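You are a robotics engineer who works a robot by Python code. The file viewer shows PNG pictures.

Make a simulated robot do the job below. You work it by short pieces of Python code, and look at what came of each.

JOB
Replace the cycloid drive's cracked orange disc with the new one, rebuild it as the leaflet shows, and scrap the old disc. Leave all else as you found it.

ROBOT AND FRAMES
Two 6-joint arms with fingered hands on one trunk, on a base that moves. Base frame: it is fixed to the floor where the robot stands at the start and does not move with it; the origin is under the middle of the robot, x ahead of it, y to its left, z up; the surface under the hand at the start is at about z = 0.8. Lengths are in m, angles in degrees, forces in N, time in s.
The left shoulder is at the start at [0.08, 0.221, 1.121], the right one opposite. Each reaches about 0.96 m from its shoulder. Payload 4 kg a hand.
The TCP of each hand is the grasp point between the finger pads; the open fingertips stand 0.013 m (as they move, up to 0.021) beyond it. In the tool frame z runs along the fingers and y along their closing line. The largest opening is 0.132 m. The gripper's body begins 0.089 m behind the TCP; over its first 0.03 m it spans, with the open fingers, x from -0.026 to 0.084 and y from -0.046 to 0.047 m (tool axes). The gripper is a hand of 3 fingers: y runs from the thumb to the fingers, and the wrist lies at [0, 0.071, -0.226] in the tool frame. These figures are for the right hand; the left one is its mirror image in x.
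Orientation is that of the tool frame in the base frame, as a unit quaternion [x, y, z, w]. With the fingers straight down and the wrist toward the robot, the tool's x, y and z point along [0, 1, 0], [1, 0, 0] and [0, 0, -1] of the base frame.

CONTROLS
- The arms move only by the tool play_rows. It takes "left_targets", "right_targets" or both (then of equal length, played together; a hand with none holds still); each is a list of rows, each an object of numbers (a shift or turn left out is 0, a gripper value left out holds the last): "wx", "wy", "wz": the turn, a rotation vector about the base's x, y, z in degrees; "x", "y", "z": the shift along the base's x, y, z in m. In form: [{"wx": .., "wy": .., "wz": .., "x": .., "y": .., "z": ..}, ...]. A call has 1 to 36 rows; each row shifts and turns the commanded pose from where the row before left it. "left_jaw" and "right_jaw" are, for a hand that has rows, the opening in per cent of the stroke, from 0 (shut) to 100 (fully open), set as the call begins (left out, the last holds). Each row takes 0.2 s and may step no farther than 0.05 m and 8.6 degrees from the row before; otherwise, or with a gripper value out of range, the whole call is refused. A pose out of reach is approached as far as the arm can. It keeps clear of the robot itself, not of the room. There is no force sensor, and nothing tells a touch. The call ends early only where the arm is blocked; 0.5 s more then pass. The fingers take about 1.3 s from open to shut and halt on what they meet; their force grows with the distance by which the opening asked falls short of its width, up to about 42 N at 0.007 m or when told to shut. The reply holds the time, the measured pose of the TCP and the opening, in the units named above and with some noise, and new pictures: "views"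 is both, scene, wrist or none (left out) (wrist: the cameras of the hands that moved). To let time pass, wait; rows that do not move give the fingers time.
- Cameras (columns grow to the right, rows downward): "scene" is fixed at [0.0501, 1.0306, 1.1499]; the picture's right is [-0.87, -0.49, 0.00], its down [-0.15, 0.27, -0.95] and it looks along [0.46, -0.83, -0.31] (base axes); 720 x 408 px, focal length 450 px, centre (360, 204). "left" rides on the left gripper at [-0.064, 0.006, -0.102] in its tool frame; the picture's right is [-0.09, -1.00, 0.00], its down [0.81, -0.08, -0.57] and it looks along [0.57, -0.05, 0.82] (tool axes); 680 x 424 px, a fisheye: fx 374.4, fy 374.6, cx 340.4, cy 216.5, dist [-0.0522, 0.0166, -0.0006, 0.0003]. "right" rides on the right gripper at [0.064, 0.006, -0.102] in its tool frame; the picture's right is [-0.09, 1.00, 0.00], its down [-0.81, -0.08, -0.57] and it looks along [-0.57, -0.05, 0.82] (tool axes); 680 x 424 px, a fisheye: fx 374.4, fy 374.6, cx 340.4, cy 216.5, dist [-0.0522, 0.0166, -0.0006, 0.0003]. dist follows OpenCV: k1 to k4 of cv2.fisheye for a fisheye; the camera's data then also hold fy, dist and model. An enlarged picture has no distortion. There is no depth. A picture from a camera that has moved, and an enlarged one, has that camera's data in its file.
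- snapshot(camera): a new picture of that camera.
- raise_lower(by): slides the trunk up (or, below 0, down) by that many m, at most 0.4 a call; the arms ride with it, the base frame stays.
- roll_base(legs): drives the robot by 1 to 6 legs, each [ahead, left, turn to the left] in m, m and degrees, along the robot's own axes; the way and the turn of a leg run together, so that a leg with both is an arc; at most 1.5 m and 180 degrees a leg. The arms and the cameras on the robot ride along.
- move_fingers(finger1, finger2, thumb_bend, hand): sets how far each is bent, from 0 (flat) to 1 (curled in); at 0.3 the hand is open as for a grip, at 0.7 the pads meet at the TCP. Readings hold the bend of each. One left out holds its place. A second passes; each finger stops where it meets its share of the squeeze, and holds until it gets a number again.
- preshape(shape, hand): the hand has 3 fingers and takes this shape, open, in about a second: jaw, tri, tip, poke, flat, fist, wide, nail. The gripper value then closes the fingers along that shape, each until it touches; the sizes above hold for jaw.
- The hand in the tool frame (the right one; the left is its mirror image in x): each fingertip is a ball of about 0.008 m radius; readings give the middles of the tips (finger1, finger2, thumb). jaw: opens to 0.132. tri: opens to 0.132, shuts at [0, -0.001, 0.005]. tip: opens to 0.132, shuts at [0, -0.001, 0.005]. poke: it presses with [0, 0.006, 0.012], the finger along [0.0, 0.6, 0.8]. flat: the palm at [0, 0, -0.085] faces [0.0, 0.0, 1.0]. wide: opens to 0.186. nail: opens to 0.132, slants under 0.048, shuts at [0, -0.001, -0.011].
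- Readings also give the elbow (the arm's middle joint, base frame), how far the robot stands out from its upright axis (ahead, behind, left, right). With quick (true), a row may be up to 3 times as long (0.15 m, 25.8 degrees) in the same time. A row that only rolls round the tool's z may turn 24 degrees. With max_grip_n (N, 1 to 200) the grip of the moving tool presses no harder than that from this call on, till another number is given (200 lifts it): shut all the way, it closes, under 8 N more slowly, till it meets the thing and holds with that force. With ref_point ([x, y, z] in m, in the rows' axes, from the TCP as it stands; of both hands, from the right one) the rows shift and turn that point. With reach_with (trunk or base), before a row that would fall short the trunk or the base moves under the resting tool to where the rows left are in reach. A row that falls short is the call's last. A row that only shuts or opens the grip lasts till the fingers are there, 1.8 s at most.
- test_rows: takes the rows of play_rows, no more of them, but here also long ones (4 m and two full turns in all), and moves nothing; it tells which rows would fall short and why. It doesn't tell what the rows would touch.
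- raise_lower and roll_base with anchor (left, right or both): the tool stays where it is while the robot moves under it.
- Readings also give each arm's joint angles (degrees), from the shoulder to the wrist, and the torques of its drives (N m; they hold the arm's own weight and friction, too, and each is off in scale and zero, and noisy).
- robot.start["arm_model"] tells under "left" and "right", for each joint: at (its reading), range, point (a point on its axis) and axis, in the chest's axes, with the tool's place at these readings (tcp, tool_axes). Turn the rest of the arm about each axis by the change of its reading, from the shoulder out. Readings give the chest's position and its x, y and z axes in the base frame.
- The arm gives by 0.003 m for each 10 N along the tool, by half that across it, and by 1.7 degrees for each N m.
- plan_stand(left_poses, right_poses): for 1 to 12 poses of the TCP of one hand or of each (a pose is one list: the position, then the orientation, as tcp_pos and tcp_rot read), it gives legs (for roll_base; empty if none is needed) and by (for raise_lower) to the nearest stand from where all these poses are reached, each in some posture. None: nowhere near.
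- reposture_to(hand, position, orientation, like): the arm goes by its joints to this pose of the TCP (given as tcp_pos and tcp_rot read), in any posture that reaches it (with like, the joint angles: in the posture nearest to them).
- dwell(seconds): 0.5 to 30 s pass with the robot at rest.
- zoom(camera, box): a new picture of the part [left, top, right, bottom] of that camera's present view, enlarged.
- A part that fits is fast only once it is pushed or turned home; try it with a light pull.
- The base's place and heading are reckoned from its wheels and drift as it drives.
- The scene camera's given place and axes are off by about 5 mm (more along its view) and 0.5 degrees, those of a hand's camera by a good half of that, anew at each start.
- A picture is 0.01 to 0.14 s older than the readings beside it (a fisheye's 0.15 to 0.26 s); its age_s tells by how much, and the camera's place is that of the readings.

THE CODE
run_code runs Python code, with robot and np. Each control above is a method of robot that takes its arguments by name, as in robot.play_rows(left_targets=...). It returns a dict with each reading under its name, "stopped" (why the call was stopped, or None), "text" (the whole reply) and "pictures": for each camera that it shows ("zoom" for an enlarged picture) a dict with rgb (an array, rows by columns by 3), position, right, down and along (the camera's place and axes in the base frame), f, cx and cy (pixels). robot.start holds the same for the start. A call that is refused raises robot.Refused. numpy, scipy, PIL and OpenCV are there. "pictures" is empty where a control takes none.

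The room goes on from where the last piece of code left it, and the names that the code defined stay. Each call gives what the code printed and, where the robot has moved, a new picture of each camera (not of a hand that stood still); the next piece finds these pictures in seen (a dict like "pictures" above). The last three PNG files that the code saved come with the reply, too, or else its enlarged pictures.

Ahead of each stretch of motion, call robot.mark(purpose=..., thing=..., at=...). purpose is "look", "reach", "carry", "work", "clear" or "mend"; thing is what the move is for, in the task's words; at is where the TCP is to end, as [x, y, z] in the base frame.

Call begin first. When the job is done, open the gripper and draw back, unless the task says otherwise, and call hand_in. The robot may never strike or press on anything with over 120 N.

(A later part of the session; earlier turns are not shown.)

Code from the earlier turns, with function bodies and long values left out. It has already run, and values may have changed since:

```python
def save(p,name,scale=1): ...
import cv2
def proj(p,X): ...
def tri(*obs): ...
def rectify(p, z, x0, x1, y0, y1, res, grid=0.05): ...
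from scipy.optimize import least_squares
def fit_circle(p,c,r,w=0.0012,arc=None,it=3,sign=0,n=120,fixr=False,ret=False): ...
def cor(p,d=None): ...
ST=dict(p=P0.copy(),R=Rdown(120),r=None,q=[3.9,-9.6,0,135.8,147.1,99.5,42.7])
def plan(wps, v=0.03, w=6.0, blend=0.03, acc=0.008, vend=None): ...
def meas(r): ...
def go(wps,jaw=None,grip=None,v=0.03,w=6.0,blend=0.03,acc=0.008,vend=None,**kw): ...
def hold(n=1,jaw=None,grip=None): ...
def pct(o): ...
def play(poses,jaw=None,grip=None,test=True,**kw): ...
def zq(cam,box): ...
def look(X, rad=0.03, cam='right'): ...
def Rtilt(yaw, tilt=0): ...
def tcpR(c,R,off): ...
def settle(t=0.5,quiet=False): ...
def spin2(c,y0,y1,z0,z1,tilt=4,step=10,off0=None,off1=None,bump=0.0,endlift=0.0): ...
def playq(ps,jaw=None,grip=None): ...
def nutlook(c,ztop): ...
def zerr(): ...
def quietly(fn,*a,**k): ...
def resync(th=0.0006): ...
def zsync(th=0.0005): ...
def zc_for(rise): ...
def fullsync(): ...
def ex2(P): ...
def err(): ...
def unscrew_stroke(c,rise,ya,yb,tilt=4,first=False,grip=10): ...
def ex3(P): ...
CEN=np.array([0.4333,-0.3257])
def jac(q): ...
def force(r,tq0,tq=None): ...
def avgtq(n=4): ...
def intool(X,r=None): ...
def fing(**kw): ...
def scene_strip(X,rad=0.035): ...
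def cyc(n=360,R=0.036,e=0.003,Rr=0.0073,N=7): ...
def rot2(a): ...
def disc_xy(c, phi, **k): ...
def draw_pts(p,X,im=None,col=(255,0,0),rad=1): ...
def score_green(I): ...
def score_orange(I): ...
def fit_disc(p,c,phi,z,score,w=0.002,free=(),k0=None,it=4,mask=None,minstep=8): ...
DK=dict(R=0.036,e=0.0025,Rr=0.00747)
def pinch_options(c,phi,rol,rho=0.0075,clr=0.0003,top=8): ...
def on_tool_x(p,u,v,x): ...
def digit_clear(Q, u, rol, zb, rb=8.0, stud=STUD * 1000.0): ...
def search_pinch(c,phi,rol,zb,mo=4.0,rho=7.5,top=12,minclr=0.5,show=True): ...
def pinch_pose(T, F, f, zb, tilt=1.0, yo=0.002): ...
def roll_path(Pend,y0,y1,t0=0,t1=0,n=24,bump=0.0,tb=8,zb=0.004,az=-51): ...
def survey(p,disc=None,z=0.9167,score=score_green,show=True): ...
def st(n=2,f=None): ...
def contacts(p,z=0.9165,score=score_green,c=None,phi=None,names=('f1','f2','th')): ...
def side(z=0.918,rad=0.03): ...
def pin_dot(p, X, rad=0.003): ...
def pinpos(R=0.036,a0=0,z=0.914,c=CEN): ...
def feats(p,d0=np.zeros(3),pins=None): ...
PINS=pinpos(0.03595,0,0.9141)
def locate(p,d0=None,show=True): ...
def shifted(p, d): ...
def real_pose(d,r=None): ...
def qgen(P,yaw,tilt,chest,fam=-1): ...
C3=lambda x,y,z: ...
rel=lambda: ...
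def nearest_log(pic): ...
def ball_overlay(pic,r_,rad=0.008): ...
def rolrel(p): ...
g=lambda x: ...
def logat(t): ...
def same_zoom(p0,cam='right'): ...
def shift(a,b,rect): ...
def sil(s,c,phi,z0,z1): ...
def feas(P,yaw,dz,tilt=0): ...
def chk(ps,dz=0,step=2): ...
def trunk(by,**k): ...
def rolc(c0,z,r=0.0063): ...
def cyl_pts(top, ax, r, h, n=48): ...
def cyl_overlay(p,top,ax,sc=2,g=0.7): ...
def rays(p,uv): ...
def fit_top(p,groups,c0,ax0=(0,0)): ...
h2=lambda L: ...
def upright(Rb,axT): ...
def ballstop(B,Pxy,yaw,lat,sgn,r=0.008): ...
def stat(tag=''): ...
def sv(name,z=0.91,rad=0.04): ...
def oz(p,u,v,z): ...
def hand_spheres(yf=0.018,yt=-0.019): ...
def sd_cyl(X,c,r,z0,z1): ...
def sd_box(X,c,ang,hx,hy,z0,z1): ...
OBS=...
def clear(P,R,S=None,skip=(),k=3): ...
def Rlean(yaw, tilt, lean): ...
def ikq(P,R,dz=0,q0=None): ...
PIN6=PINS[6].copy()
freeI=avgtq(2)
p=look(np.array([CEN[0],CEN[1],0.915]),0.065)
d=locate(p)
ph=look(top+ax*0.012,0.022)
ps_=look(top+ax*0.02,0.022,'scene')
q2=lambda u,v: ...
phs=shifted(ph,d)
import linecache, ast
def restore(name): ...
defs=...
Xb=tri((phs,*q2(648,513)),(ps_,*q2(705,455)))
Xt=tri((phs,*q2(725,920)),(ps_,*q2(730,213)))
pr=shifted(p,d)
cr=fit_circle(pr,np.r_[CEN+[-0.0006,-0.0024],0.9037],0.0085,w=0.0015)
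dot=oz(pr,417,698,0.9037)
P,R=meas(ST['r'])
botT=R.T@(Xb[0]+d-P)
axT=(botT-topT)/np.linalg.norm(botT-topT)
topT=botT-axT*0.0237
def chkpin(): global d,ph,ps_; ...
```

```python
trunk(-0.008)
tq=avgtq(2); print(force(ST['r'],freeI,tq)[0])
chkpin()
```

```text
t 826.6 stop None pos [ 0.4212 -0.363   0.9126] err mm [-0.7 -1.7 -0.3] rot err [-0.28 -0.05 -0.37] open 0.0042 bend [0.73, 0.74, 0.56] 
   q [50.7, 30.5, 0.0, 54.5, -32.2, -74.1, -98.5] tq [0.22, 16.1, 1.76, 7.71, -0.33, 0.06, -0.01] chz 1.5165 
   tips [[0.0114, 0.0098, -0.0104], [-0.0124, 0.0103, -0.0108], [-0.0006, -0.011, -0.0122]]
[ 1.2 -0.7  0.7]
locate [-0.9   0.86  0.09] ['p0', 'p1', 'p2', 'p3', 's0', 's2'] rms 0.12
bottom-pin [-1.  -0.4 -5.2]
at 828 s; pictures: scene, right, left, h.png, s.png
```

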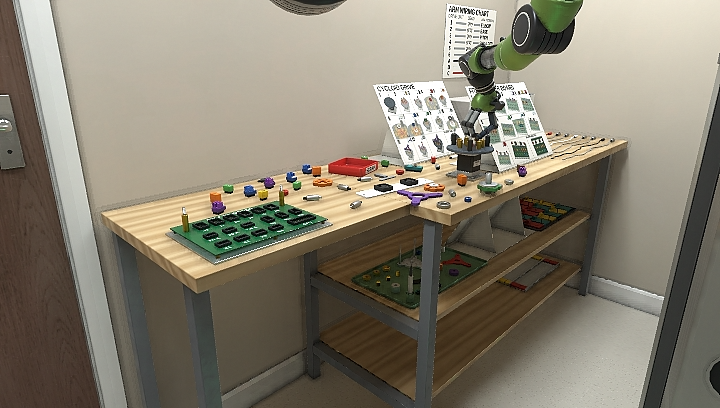

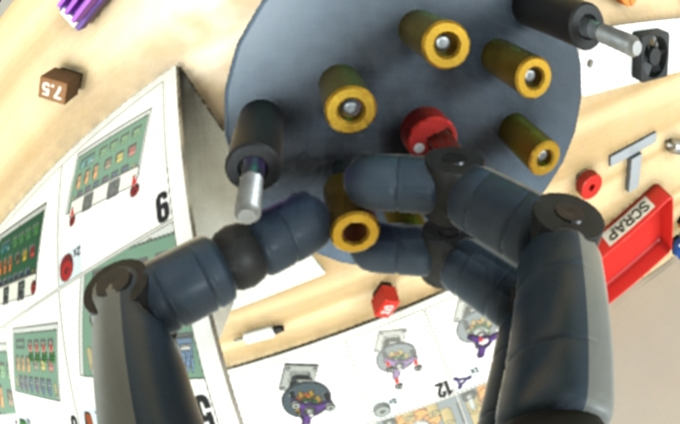

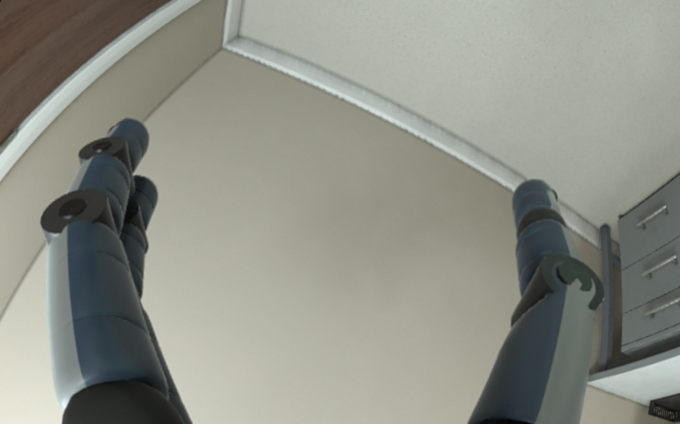

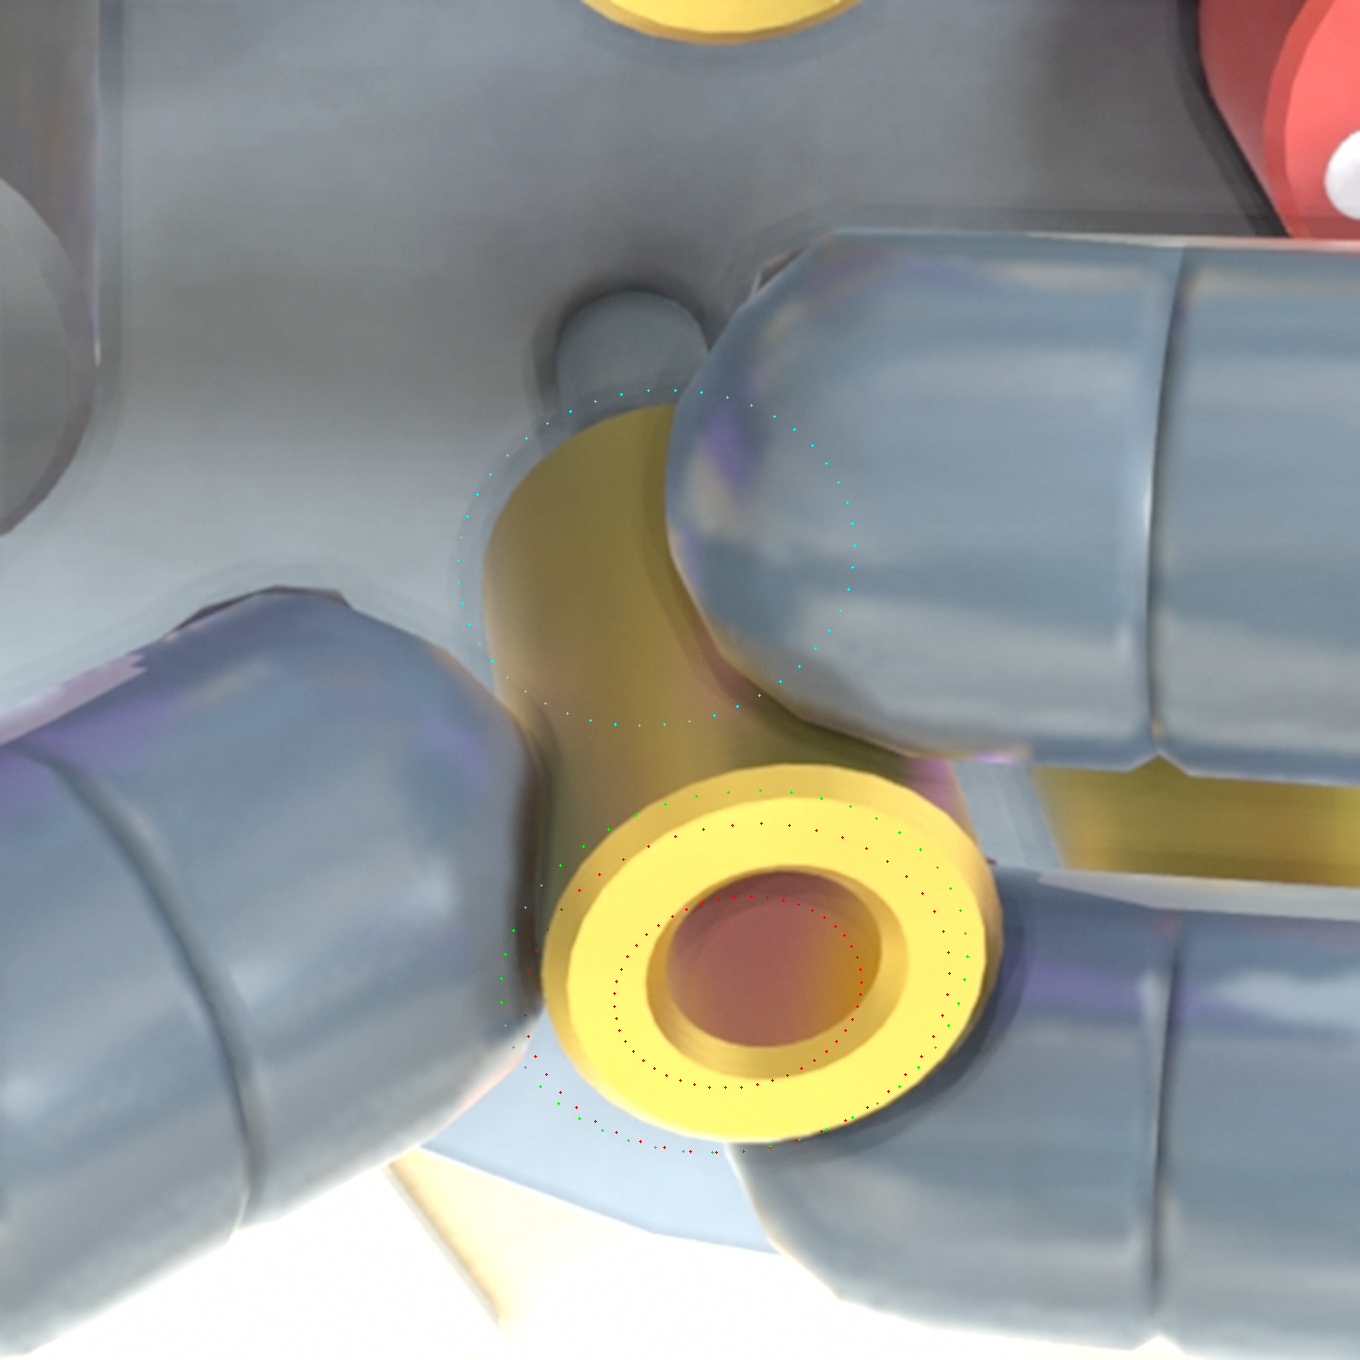

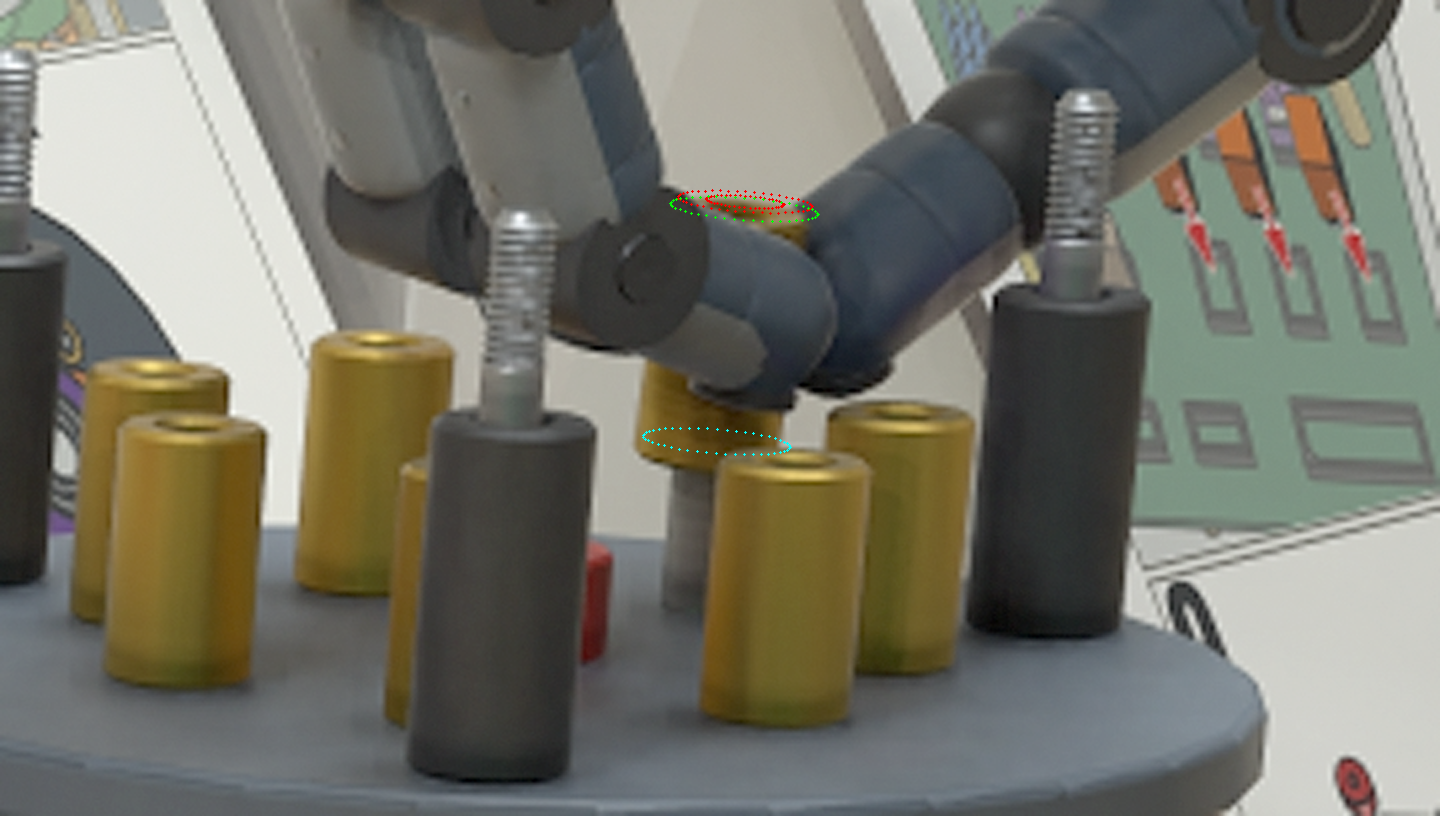

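```python
robot.mark(purpose='clear',thing='brass roller',at=[0.424,-0.355,0.97])
hold(3,jaw=pct(0.018),grip=8); settle()
sv('s.png',0.915)
p=look(np.array([CEN[0],CEN[1],0.915]),0.065); d=locate(p); save(p,'h.png',2)
rol,ok,dm=survey(shifted(p,d))
```

```text
t 829.1 stop None pos [ 0.4207 -0.3626  0.9128] err mm [-1.2 -1.3 -0.1] rot err [-0.33 -0.16 -0.13] open 0.0181 bend [0.7, 0.7, 0.5] 
   q [50.6, 30.5, 0.0, 54.5, -32.2, -74.1, -98.5] tq [-0.12, 16.81, 1.8, 7.79, -0.36, 0.32, 0.1] chz 1.5166 
   tips [[0.0118, 0.0174, -0.0103], [-0.0127, 0.0169, -0.011], [0.0006, -0.0173, -0.0119]]
t 829.6 stop None pos [ 0.4208 -0.3626  0.9128] err mm [-1.1 -1.3 -0.1] rot err [-0.28 -0.05 -0.37] open 0.0181 bend [0.7, 0.7, 0.5] 
   q [50.6, 30.5, 0.0, 54.5, -32.2, -74.1, -98.5] tq [-0.23, 16.25, 1.29, 7.72, -0.31, 0.32, 0.05] chz 1.5166 
   tips [[0.0118, 0.0174, -0.0103], [-0.0127, 0.0169, -0.011], [0.0006, -0.0173, -0.0119]]
locate [-1.18  0.8   0.56] ['p0', 'p1', 'p2', 'p3', 'p6', 's0', 's2'] rms 0.11
roller shifts [None, None, (0.6, -0.8), None, None, None, (0.4, 0.3)] mean [ 0.48 -0.23]
at 830 s; pictures: scene, right, s.png, h.png
```

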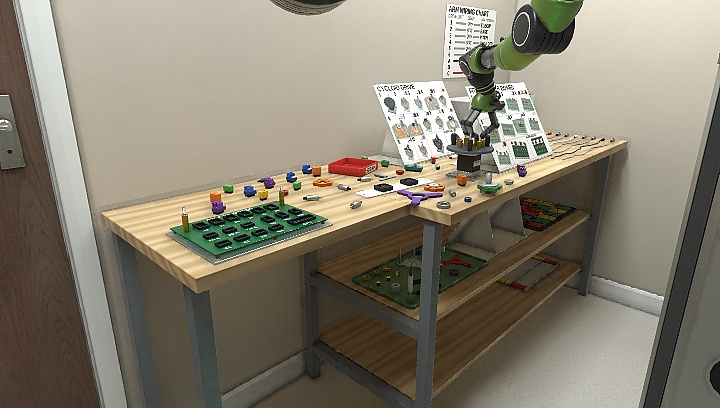

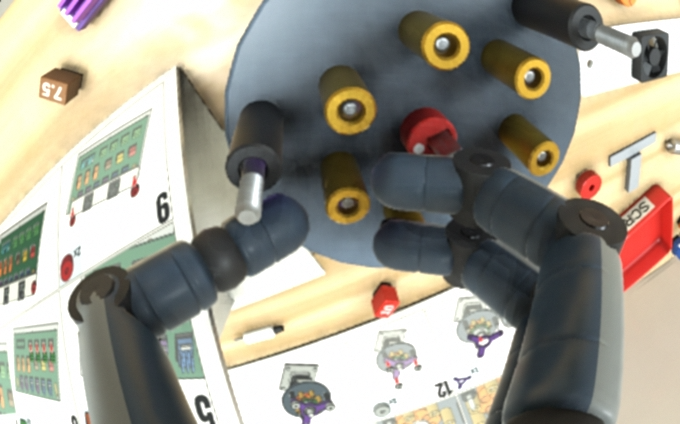

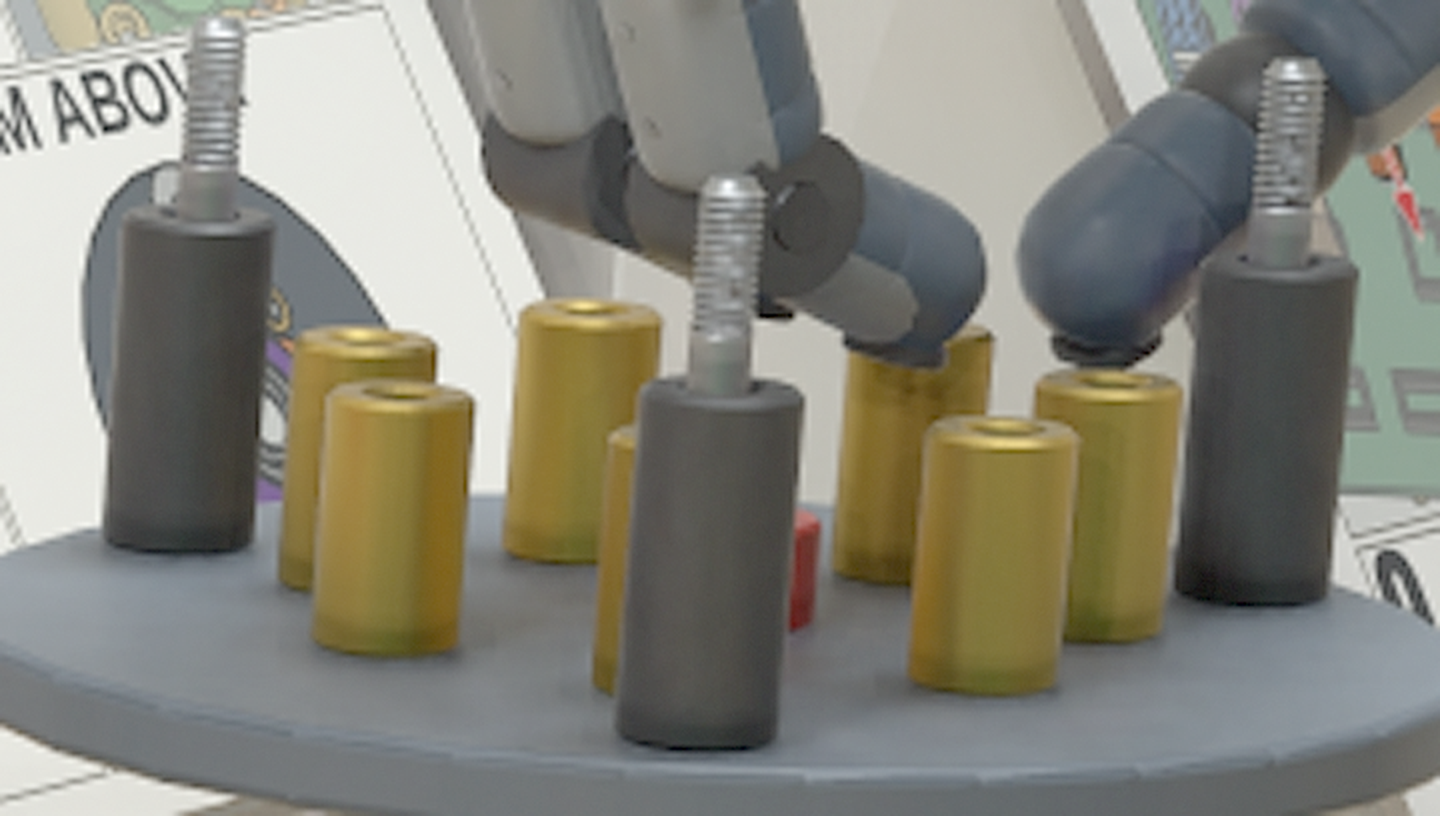

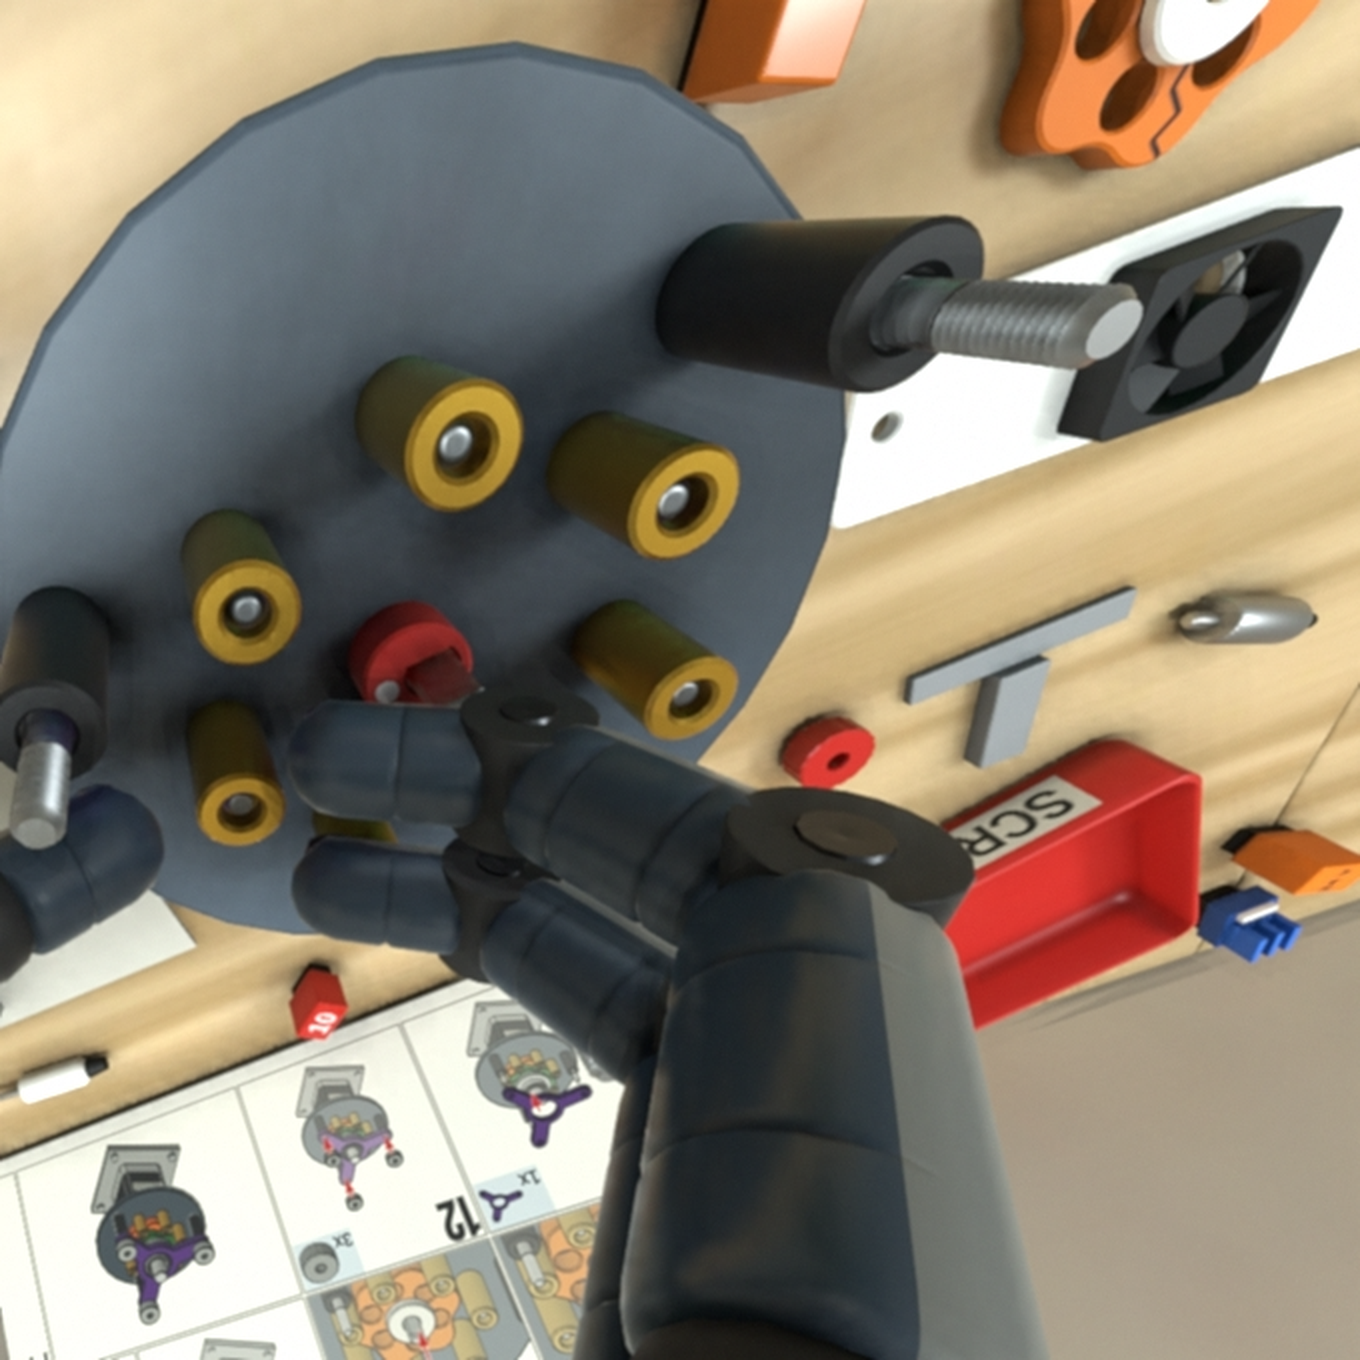

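```python
OBS['rol6']=lambda X:sd_cyl(X,PINS[6][:2],0.007,0.893,0.9172)
s=look(np.array([0.774,-0.017,0.81]),0.04,'scene'); save(s,'s.png',2)
best=[]
for ph0 in range(0,60,10):
    o=fit_disc(s,np.array([0.774,-0.017]),ph0,0.8115,score_orange,0.003,k0=DK); best.append((round(o[2],2),o[0].round(1)))
print(best)
s2=cor(zq('scene',[270,140,400,214])); im=rectify(s2,0.8115,0.62,0.92,-0.17,0.13,0.0004); save(im,'map.png')
ch=np.array(ST['r']['chest position']); print(ch, ST['r']['trunk travel left (down, up)'])
for dz in (-0.12,-0.16,-0.20,-0.24,-0.28):
    print(dz,[(y,int(feas(np.array([0.774,-0.017,0.806]),y,dz,2)[0][3]),round(feas(np.array([0.774,-0.017,0.806]),y,dz,2)[1]*1e3)) for y in (90,110,130,150)],'drive',[(y,int(feas(C3(0,0,918),y,dz,2)[0][5]),round(feas(C3(0,0,918),y,dz,2)[1]*1e3),int(feas(C3(0,0,965),y,dz,2)[0][5]),round(feas(C3(0,0,965),y,dz,2)[1]*1e3)) for y in (78,110)])
```

```text
[(0.45, array([773. , -12.3,   8.7])), (0.49, array([772. , -11.7,  13.7])), (0.53, array([775.6, -23.4,  24.5])), (0.49, array([774.9, -20.4,  32.7])), (0.33, array([774.9, -18.6,  36.1])), (0.67, array([777.3, -19.4,  46.9]))]
[0.004  0.3375 1.5166] [-0.77, 0.07]
-0.12 [(90, 12, 46), (110, 12, 34), (130, 12, 23), (150, 12, 16)] drive [(78, -85, 0, -91, 0), (110, -74, 0, -81, 0)]
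-0.16 [(90, 12, 33), (110, 12, 20), (130, 12, 9), (150, 12, 1)] drive [(78, -90, 0, -96, 0), (110, -80, 0, -87, 0)]
-0.2 [(90, 12, 21), (110, 12, 8), (130, 25, 0), (150, 35, 0)] drive [(78, -95, 0, -101, 0), (110, -86, 0, -92, 0)]
-0.24 [(90, 12, 11), (110, 22, 0), (130, 38, 0), (150, 45, 0)] drive [(78, -100, 0, -105, 0), (110, -91, 0, -97, 0)]
-0.28 [(90, 12, 3), (110, 35, 0), (130, 46, 0), (150, 52, 0)] drive [(78, -104, 0, -109, 0), (110, -96, 0, -102, 0)]
at 830 s; pictures: s.png, map.png
```

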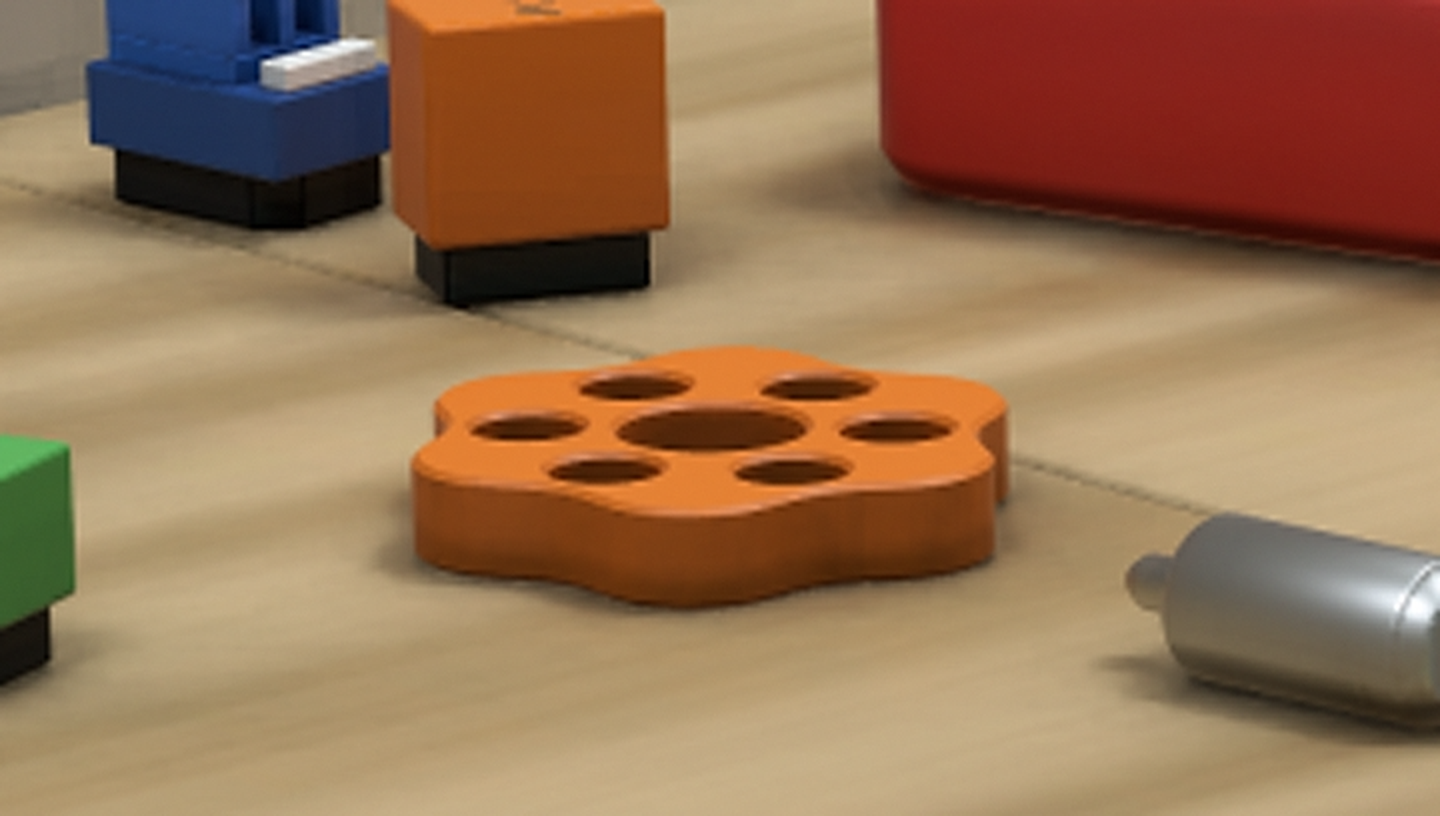

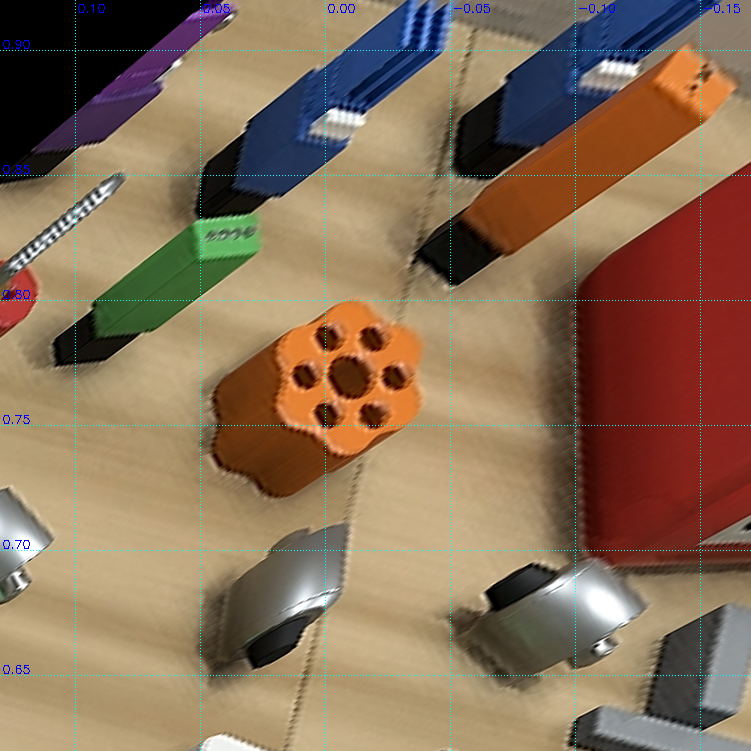

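```python
ND=np.array([0.769,-0.009]); YN=150
robot.mark(purpose='reach',thing='new orange disc',at=[0.769,-0.009,0.806])
P6=ST['p'].copy()
wps=[(P6+[0,0.003,0.06],None),((0.58,-0.19,1.02),Rtilt(102,2)),((ND[0],ND[1],1.045),Rtilt(YN,2))]
ps=plan(wps,v=0.035,w=7,acc=0.007,blend=0.05); print(len(ps),chk(ps),[clear(P,R,k=1)[0][0] for P,R in ps[:8]])
play(ps[:4],test=True) if False else None
play(ps,jaw=pct(0.018),grip=10)
trunk(-0.20)
hold(1,jaw=pct(0.051)); settle()
h=look(np.r_[ND,0.8118],0.05); save(h,'h.png')
o=max([fit_disc(h,ND,ph0,0.8118,score_orange,0.004,k0=DK) for ph0 in (24,30,36)],key=lambda o:o[2]); print(o[0],o[2])
cb=fit_circle(h,np.r_[o[0][:2]/1e3,0.8118],0.0098,w=0.0012); print(cb)
```

```text
21 [(55, -75, 0.0), (62, -80, 0.0), (70, -83, 0.0), (75, -83, 0.0), (77, -81, 0.0), (77, -79, 0.0), (74, -76, 0.0), (68, -71, 0.0), (59, -66, 0.0), (51, -61, 0.0), (48, -59, 0.0), (48, -59, 0.0)] [4.3, 7.8, 12.2, 28.8, 47.2, 51.3, 57.9, 79.1]
t 835.1 stop None pos [ 0.7668 -0.0116  1.0435] err mm [-2.2 -2.6 -1.5] rot err [ 0.24 -0.22 -0.  ] open 0.0181 bend [0.7, 0.7, 0.5] 
   q [8.5, 45.2, 0.0, 49.9, -14.7, -59.6, -155.2] tq [-0.23, 20.39, 1.04, 8.42, -0.12, 0.52, 0.08] chz 1.5179 
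   tips [[0.0118, 0.0174, -0.0103], [-0.0127, 0.0169, -0.011], [0.0006, -0.0173, -0.0119]]
t 838.3 stop None pos [ 0.7679 -0.0117  0.8457] err mm [-1.1 -2.7  0.7] rot err [ 0.14 -0.28 -0.  ] open 0.0181 bend [0.7, 0.7, 0.5] 
   q [8.5, 45.3, 0.0, 49.8, -14.7, -59.5, -155.2] tq [-0.13, 20.38, 1.34, 7.99, -0.2, 0.68, 0.14] chz 1.3188 
   tips [[0.0118, 0.0174, -0.0103], [-0.0127, 0.0169, -0.011], [0.0006, -0.0173, -0.0119]]
t 839.0 stop None pos [ 0.7669 -0.0103  0.8434] err mm [-2.1 -1.3 -1.6] rot err [ 0.24 -0.22 -0.  ] open 0.0508 bend [0.58, 0.58, 0.48] 
   q [8.5, 45.4, 0.0, 49.6, -14.7, -59.4, -155.2] tq [0.05, 20.61, 1.76, 7.72, -0.2, 0.72, 0.09] chz 1.3187 
   tips [[0.0117, 0.0339, -0.0088], [-0.0114, 0.0336, -0.0096], [0.0002, -0.0342, -0.0105]]
t 839.5 stop None pos [ 0.7669 -0.0103  0.8433] err mm [-2.1 -1.3 -1.7] rot err [ 0.24 -0.22 -0.  ] open 0.0508 bend [0.58, 0.58, 0.48] 
   q [8.5, 45.4, 0.0, 49.6, -14.7, -59.4, -155.2] tq [-0.1, 20.07, 1.55, 8.39, -0.16, 0.59, 0.11] chz 1.3187 
   tips [[0.0117, 0.0339, -0.0088], [-0.0114, 0.0336, -0.0096], [0.0002, -0.0342, -0.0105]]
[771.6749 -15.9733  31.8286] 0.5020242914979757
(array([ 0.7718, -0.0166,  0.8118]), 0.009241672631401385, 0.7583333333333333)
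at 840 s; pictures: scene, right, left, h.png
```

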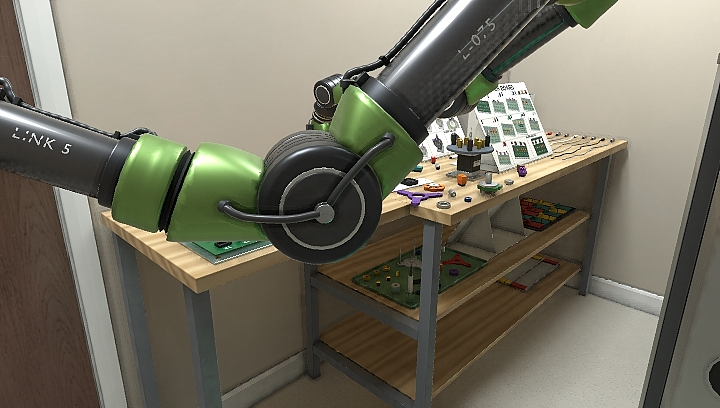

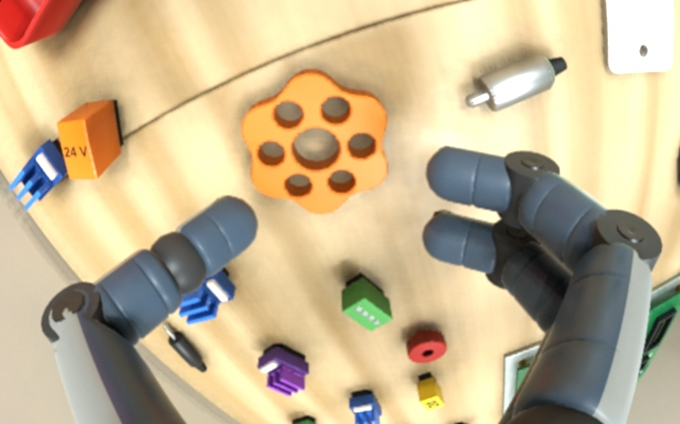

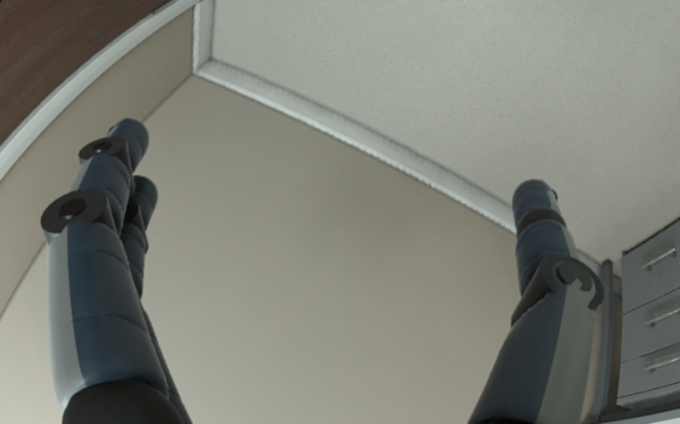

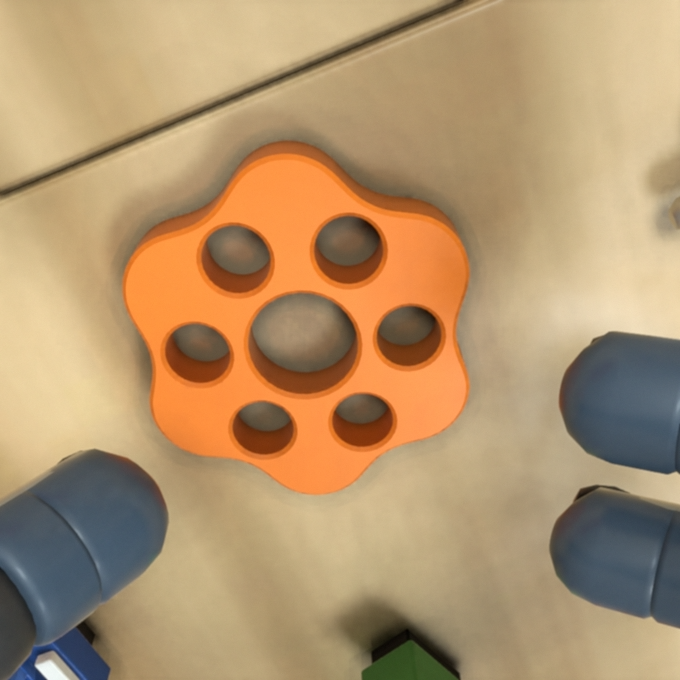

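```python
def fit_holes(p,c,phi,z,R_=0.0175,r=0.0053,w=0.001,sign=1,idx=range(6),show=None):
    C=[];
    for i in idx:
        a=np.radians(phi+60*i); cc,rr,inl=fit_circle(p,np.r_[np.array(c[:2])+R_*np.array([np.cos(a),np.sin(a)]),z],r,w=w,sign=sign); C.append(np.r_[i,cc[:2],rr,inl])
    C=np.array(C)
    def res(x):
        a=np.radians(x[2]+60*C[:,0]); return (np.r_[x[0]+x[3]*np.cos(a)-C[:,1]*1e3,x[1]+x[3]*np.sin(a)-C[:,2]*1e3])*np.r_[C[:,4],C[:,4]]
    s=least_squares(res,[c[0]*1e3,c[1]*1e3,phi,R_*1e3],loss='soft_l1',f_scale=0.1)
    if show:
        im=np.ascontiguousarray(cv2.resize(p['rgb'],None,fx=2,fy=2,interpolation=cv2.INTER_CUBIC)); t=np.linspace(0,2*np.pi,30)
        for k in C:
            for u,v in proj(p,np.c_[k[1]+k[3]*np.cos(t),k[2]+k[3]*np.sin(t),np.full(30,z)]): cv2.circle(im,(int(u*2+1),int(v*2+1)),1,(0,0,255),-1)
        B=disc_xy(s.x[:2]/1e3,s.x[2],**DK)[0][::3]
        for u,v in proj(p,np.c_[B,np.full(len(B),z)]): cv2.circle(im,(int(u*2+1),int(v*2+1)),1,(0,0,255),-1)
        save(im,show)
    return s.x,C,np.abs(s.fun).max()
h=look(np.array([0.7718,-0.0163,0.8118]),0.036)
x,C,e=fit_holes(h,[0.7718,-0.0163],31.8,0.8118,show='h.png'); print(x,e); print((C[:,3]*1e3).round(2),C[:,4])
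```

```text
[771.8377 -16.515   28.9171  17.567 ] 0.1182787654539652
[5.53 5.38 5.38 5.37 5.62 5.56] [0.8083 0.8417 0.8417 0.9083 0.8333 0.8417]
at 840 s; pictures: h.png
```

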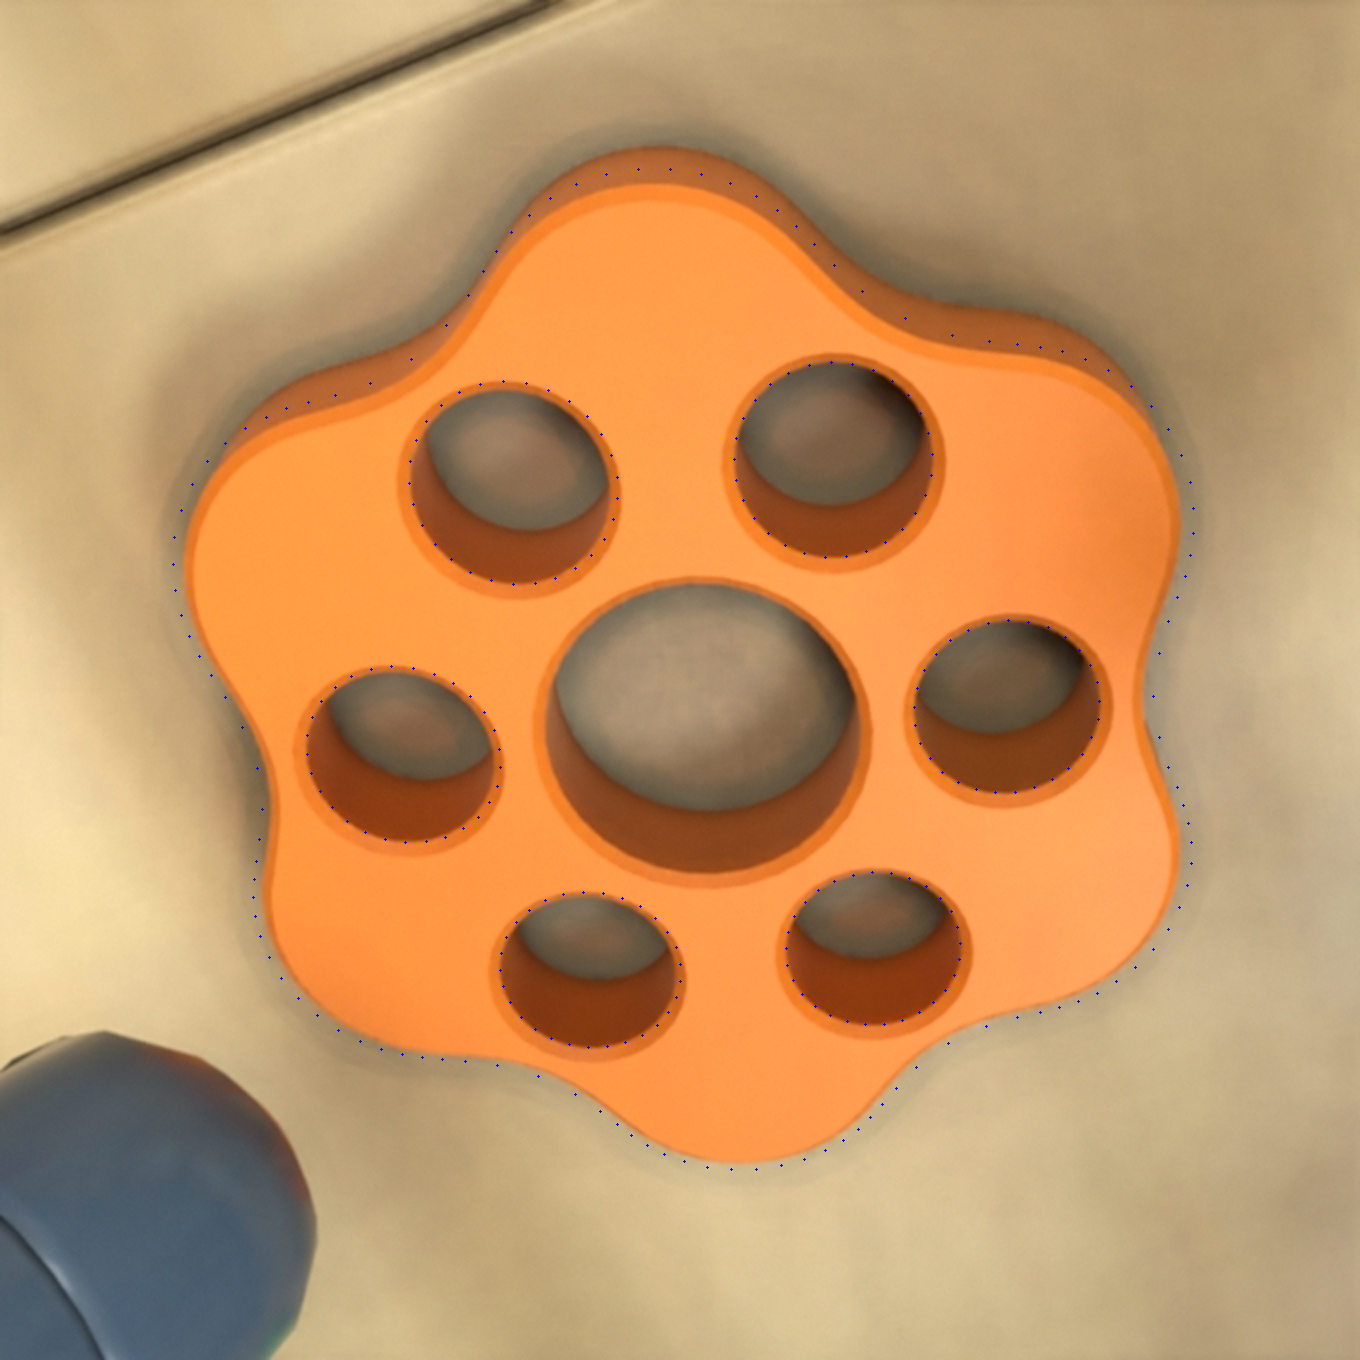

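```python
ND=np.array([0.7718,-0.0160]); YN=148.9; RN=Rtilt(YN,2)
So=hand_spheres(0.030,-0.029)
for y in (78.3,18.3):
    R=Rtilt(y,2); P=np.r_[CEN+[-0.0008,-0.0024]+R[:2,1]*0.001,0.9150]
    print(y,clear(P,R,So,k=4),clear(P,R,hand_spheres(0.034,-0.034),k=3),[(int(ikq(P+[0,0,h_],R,0.2)[0][3]),int(ikq(P+[0,0,h_],R,0.2)[0][5]),round(ikq(P+[0,0,h_],R,0.2)[1]*1e3)) for h_ in (0,0.05)])
freeN=avgtq(2)
go([(np.r_[ND+RN[:2,1]*0.001+[0.001,0.001],0.817],RN)],v=0.008,acc=0.004); settle()
h=look(np.r_[ND,0.811],0.036)
for z_ in (0.8095,0.8118):
    x,C,e=fit_holes(h,ND,28.9,z_,show='h.png'); print(z_,x,e,intool(np.r_[x[:2]/1e3,z_]))
```

```text
78.3 [(-0.8, 'rol6'), (-0.2, 'rol2'), (-0.2, 'rol3'), (0.7, 'studA')] [(-0.9, 'rol6'), (-0.1, 'rol2'), (-0.1, 'rol3')] [(63, -67, 0), (73, -75, 0)]
18.3 [(-0.8, 'rol0'), (-0.2, 'rol4'), (0.2, 'rol3'), (4.8, 'studB')] [(-0.9, 'rol0'), (-0.1, 'rol4'), (0.2, 'rol3')] [(38, -95, 0), (52, -104, 0)]
t 842.1 stop None pos [ 0.7704 -0.0181  0.8169] err mm [-1.5 -3.6 -0.1] rot err [ 0.17 -0.11  0.07] open 0.0508 bend [0.58, 0.58, 0.48] 
   q [8.9, 47.4, 0.0, 41.4, -16.3, -53.7, -152.6] tq [-0.25, 20.52, 1.1, 8.22, -0.23, 0.71, 0.1] chz 1.3187 
   tips [[0.0117, 0.0339, -0.0088], [-0.0114, 0.0336, -0.0096], [0.0002, -0.0342, -0.0105]]
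t 842.6 stop None pos [ 0.7705 -0.0178  0.8169] err mm [-1.4 -3.3 -0.1] rot err [ 0.17 -0.11  0.17] open 0.0508 bend [0.58, 0.58, 0.48] 
   q [8.9, 47.3, 0.0, 41.4, -16.3, -53.7, -152.5] tq [0.26, 20.34, 1.46, 8.33, -0.19, 0.55, 0.08] chz 1.3187 
   tips [[0.0117, 0.0339, -0.0088], [-0.0114, 0.0336, -0.0096], [0.0002, -0.0342, -0.0105]]
0.8095 [773.3975 -15.8022  28.8118  17.4722] 0.7488525159431447 [-3.2 -1.7  7.4]
0.8118 [773.199  -16.4903  28.8011  17.6609] 0.150673662964314 [-2.5 -1.8  5. ]
at 843 s; pictures: scene, right, h.png
```

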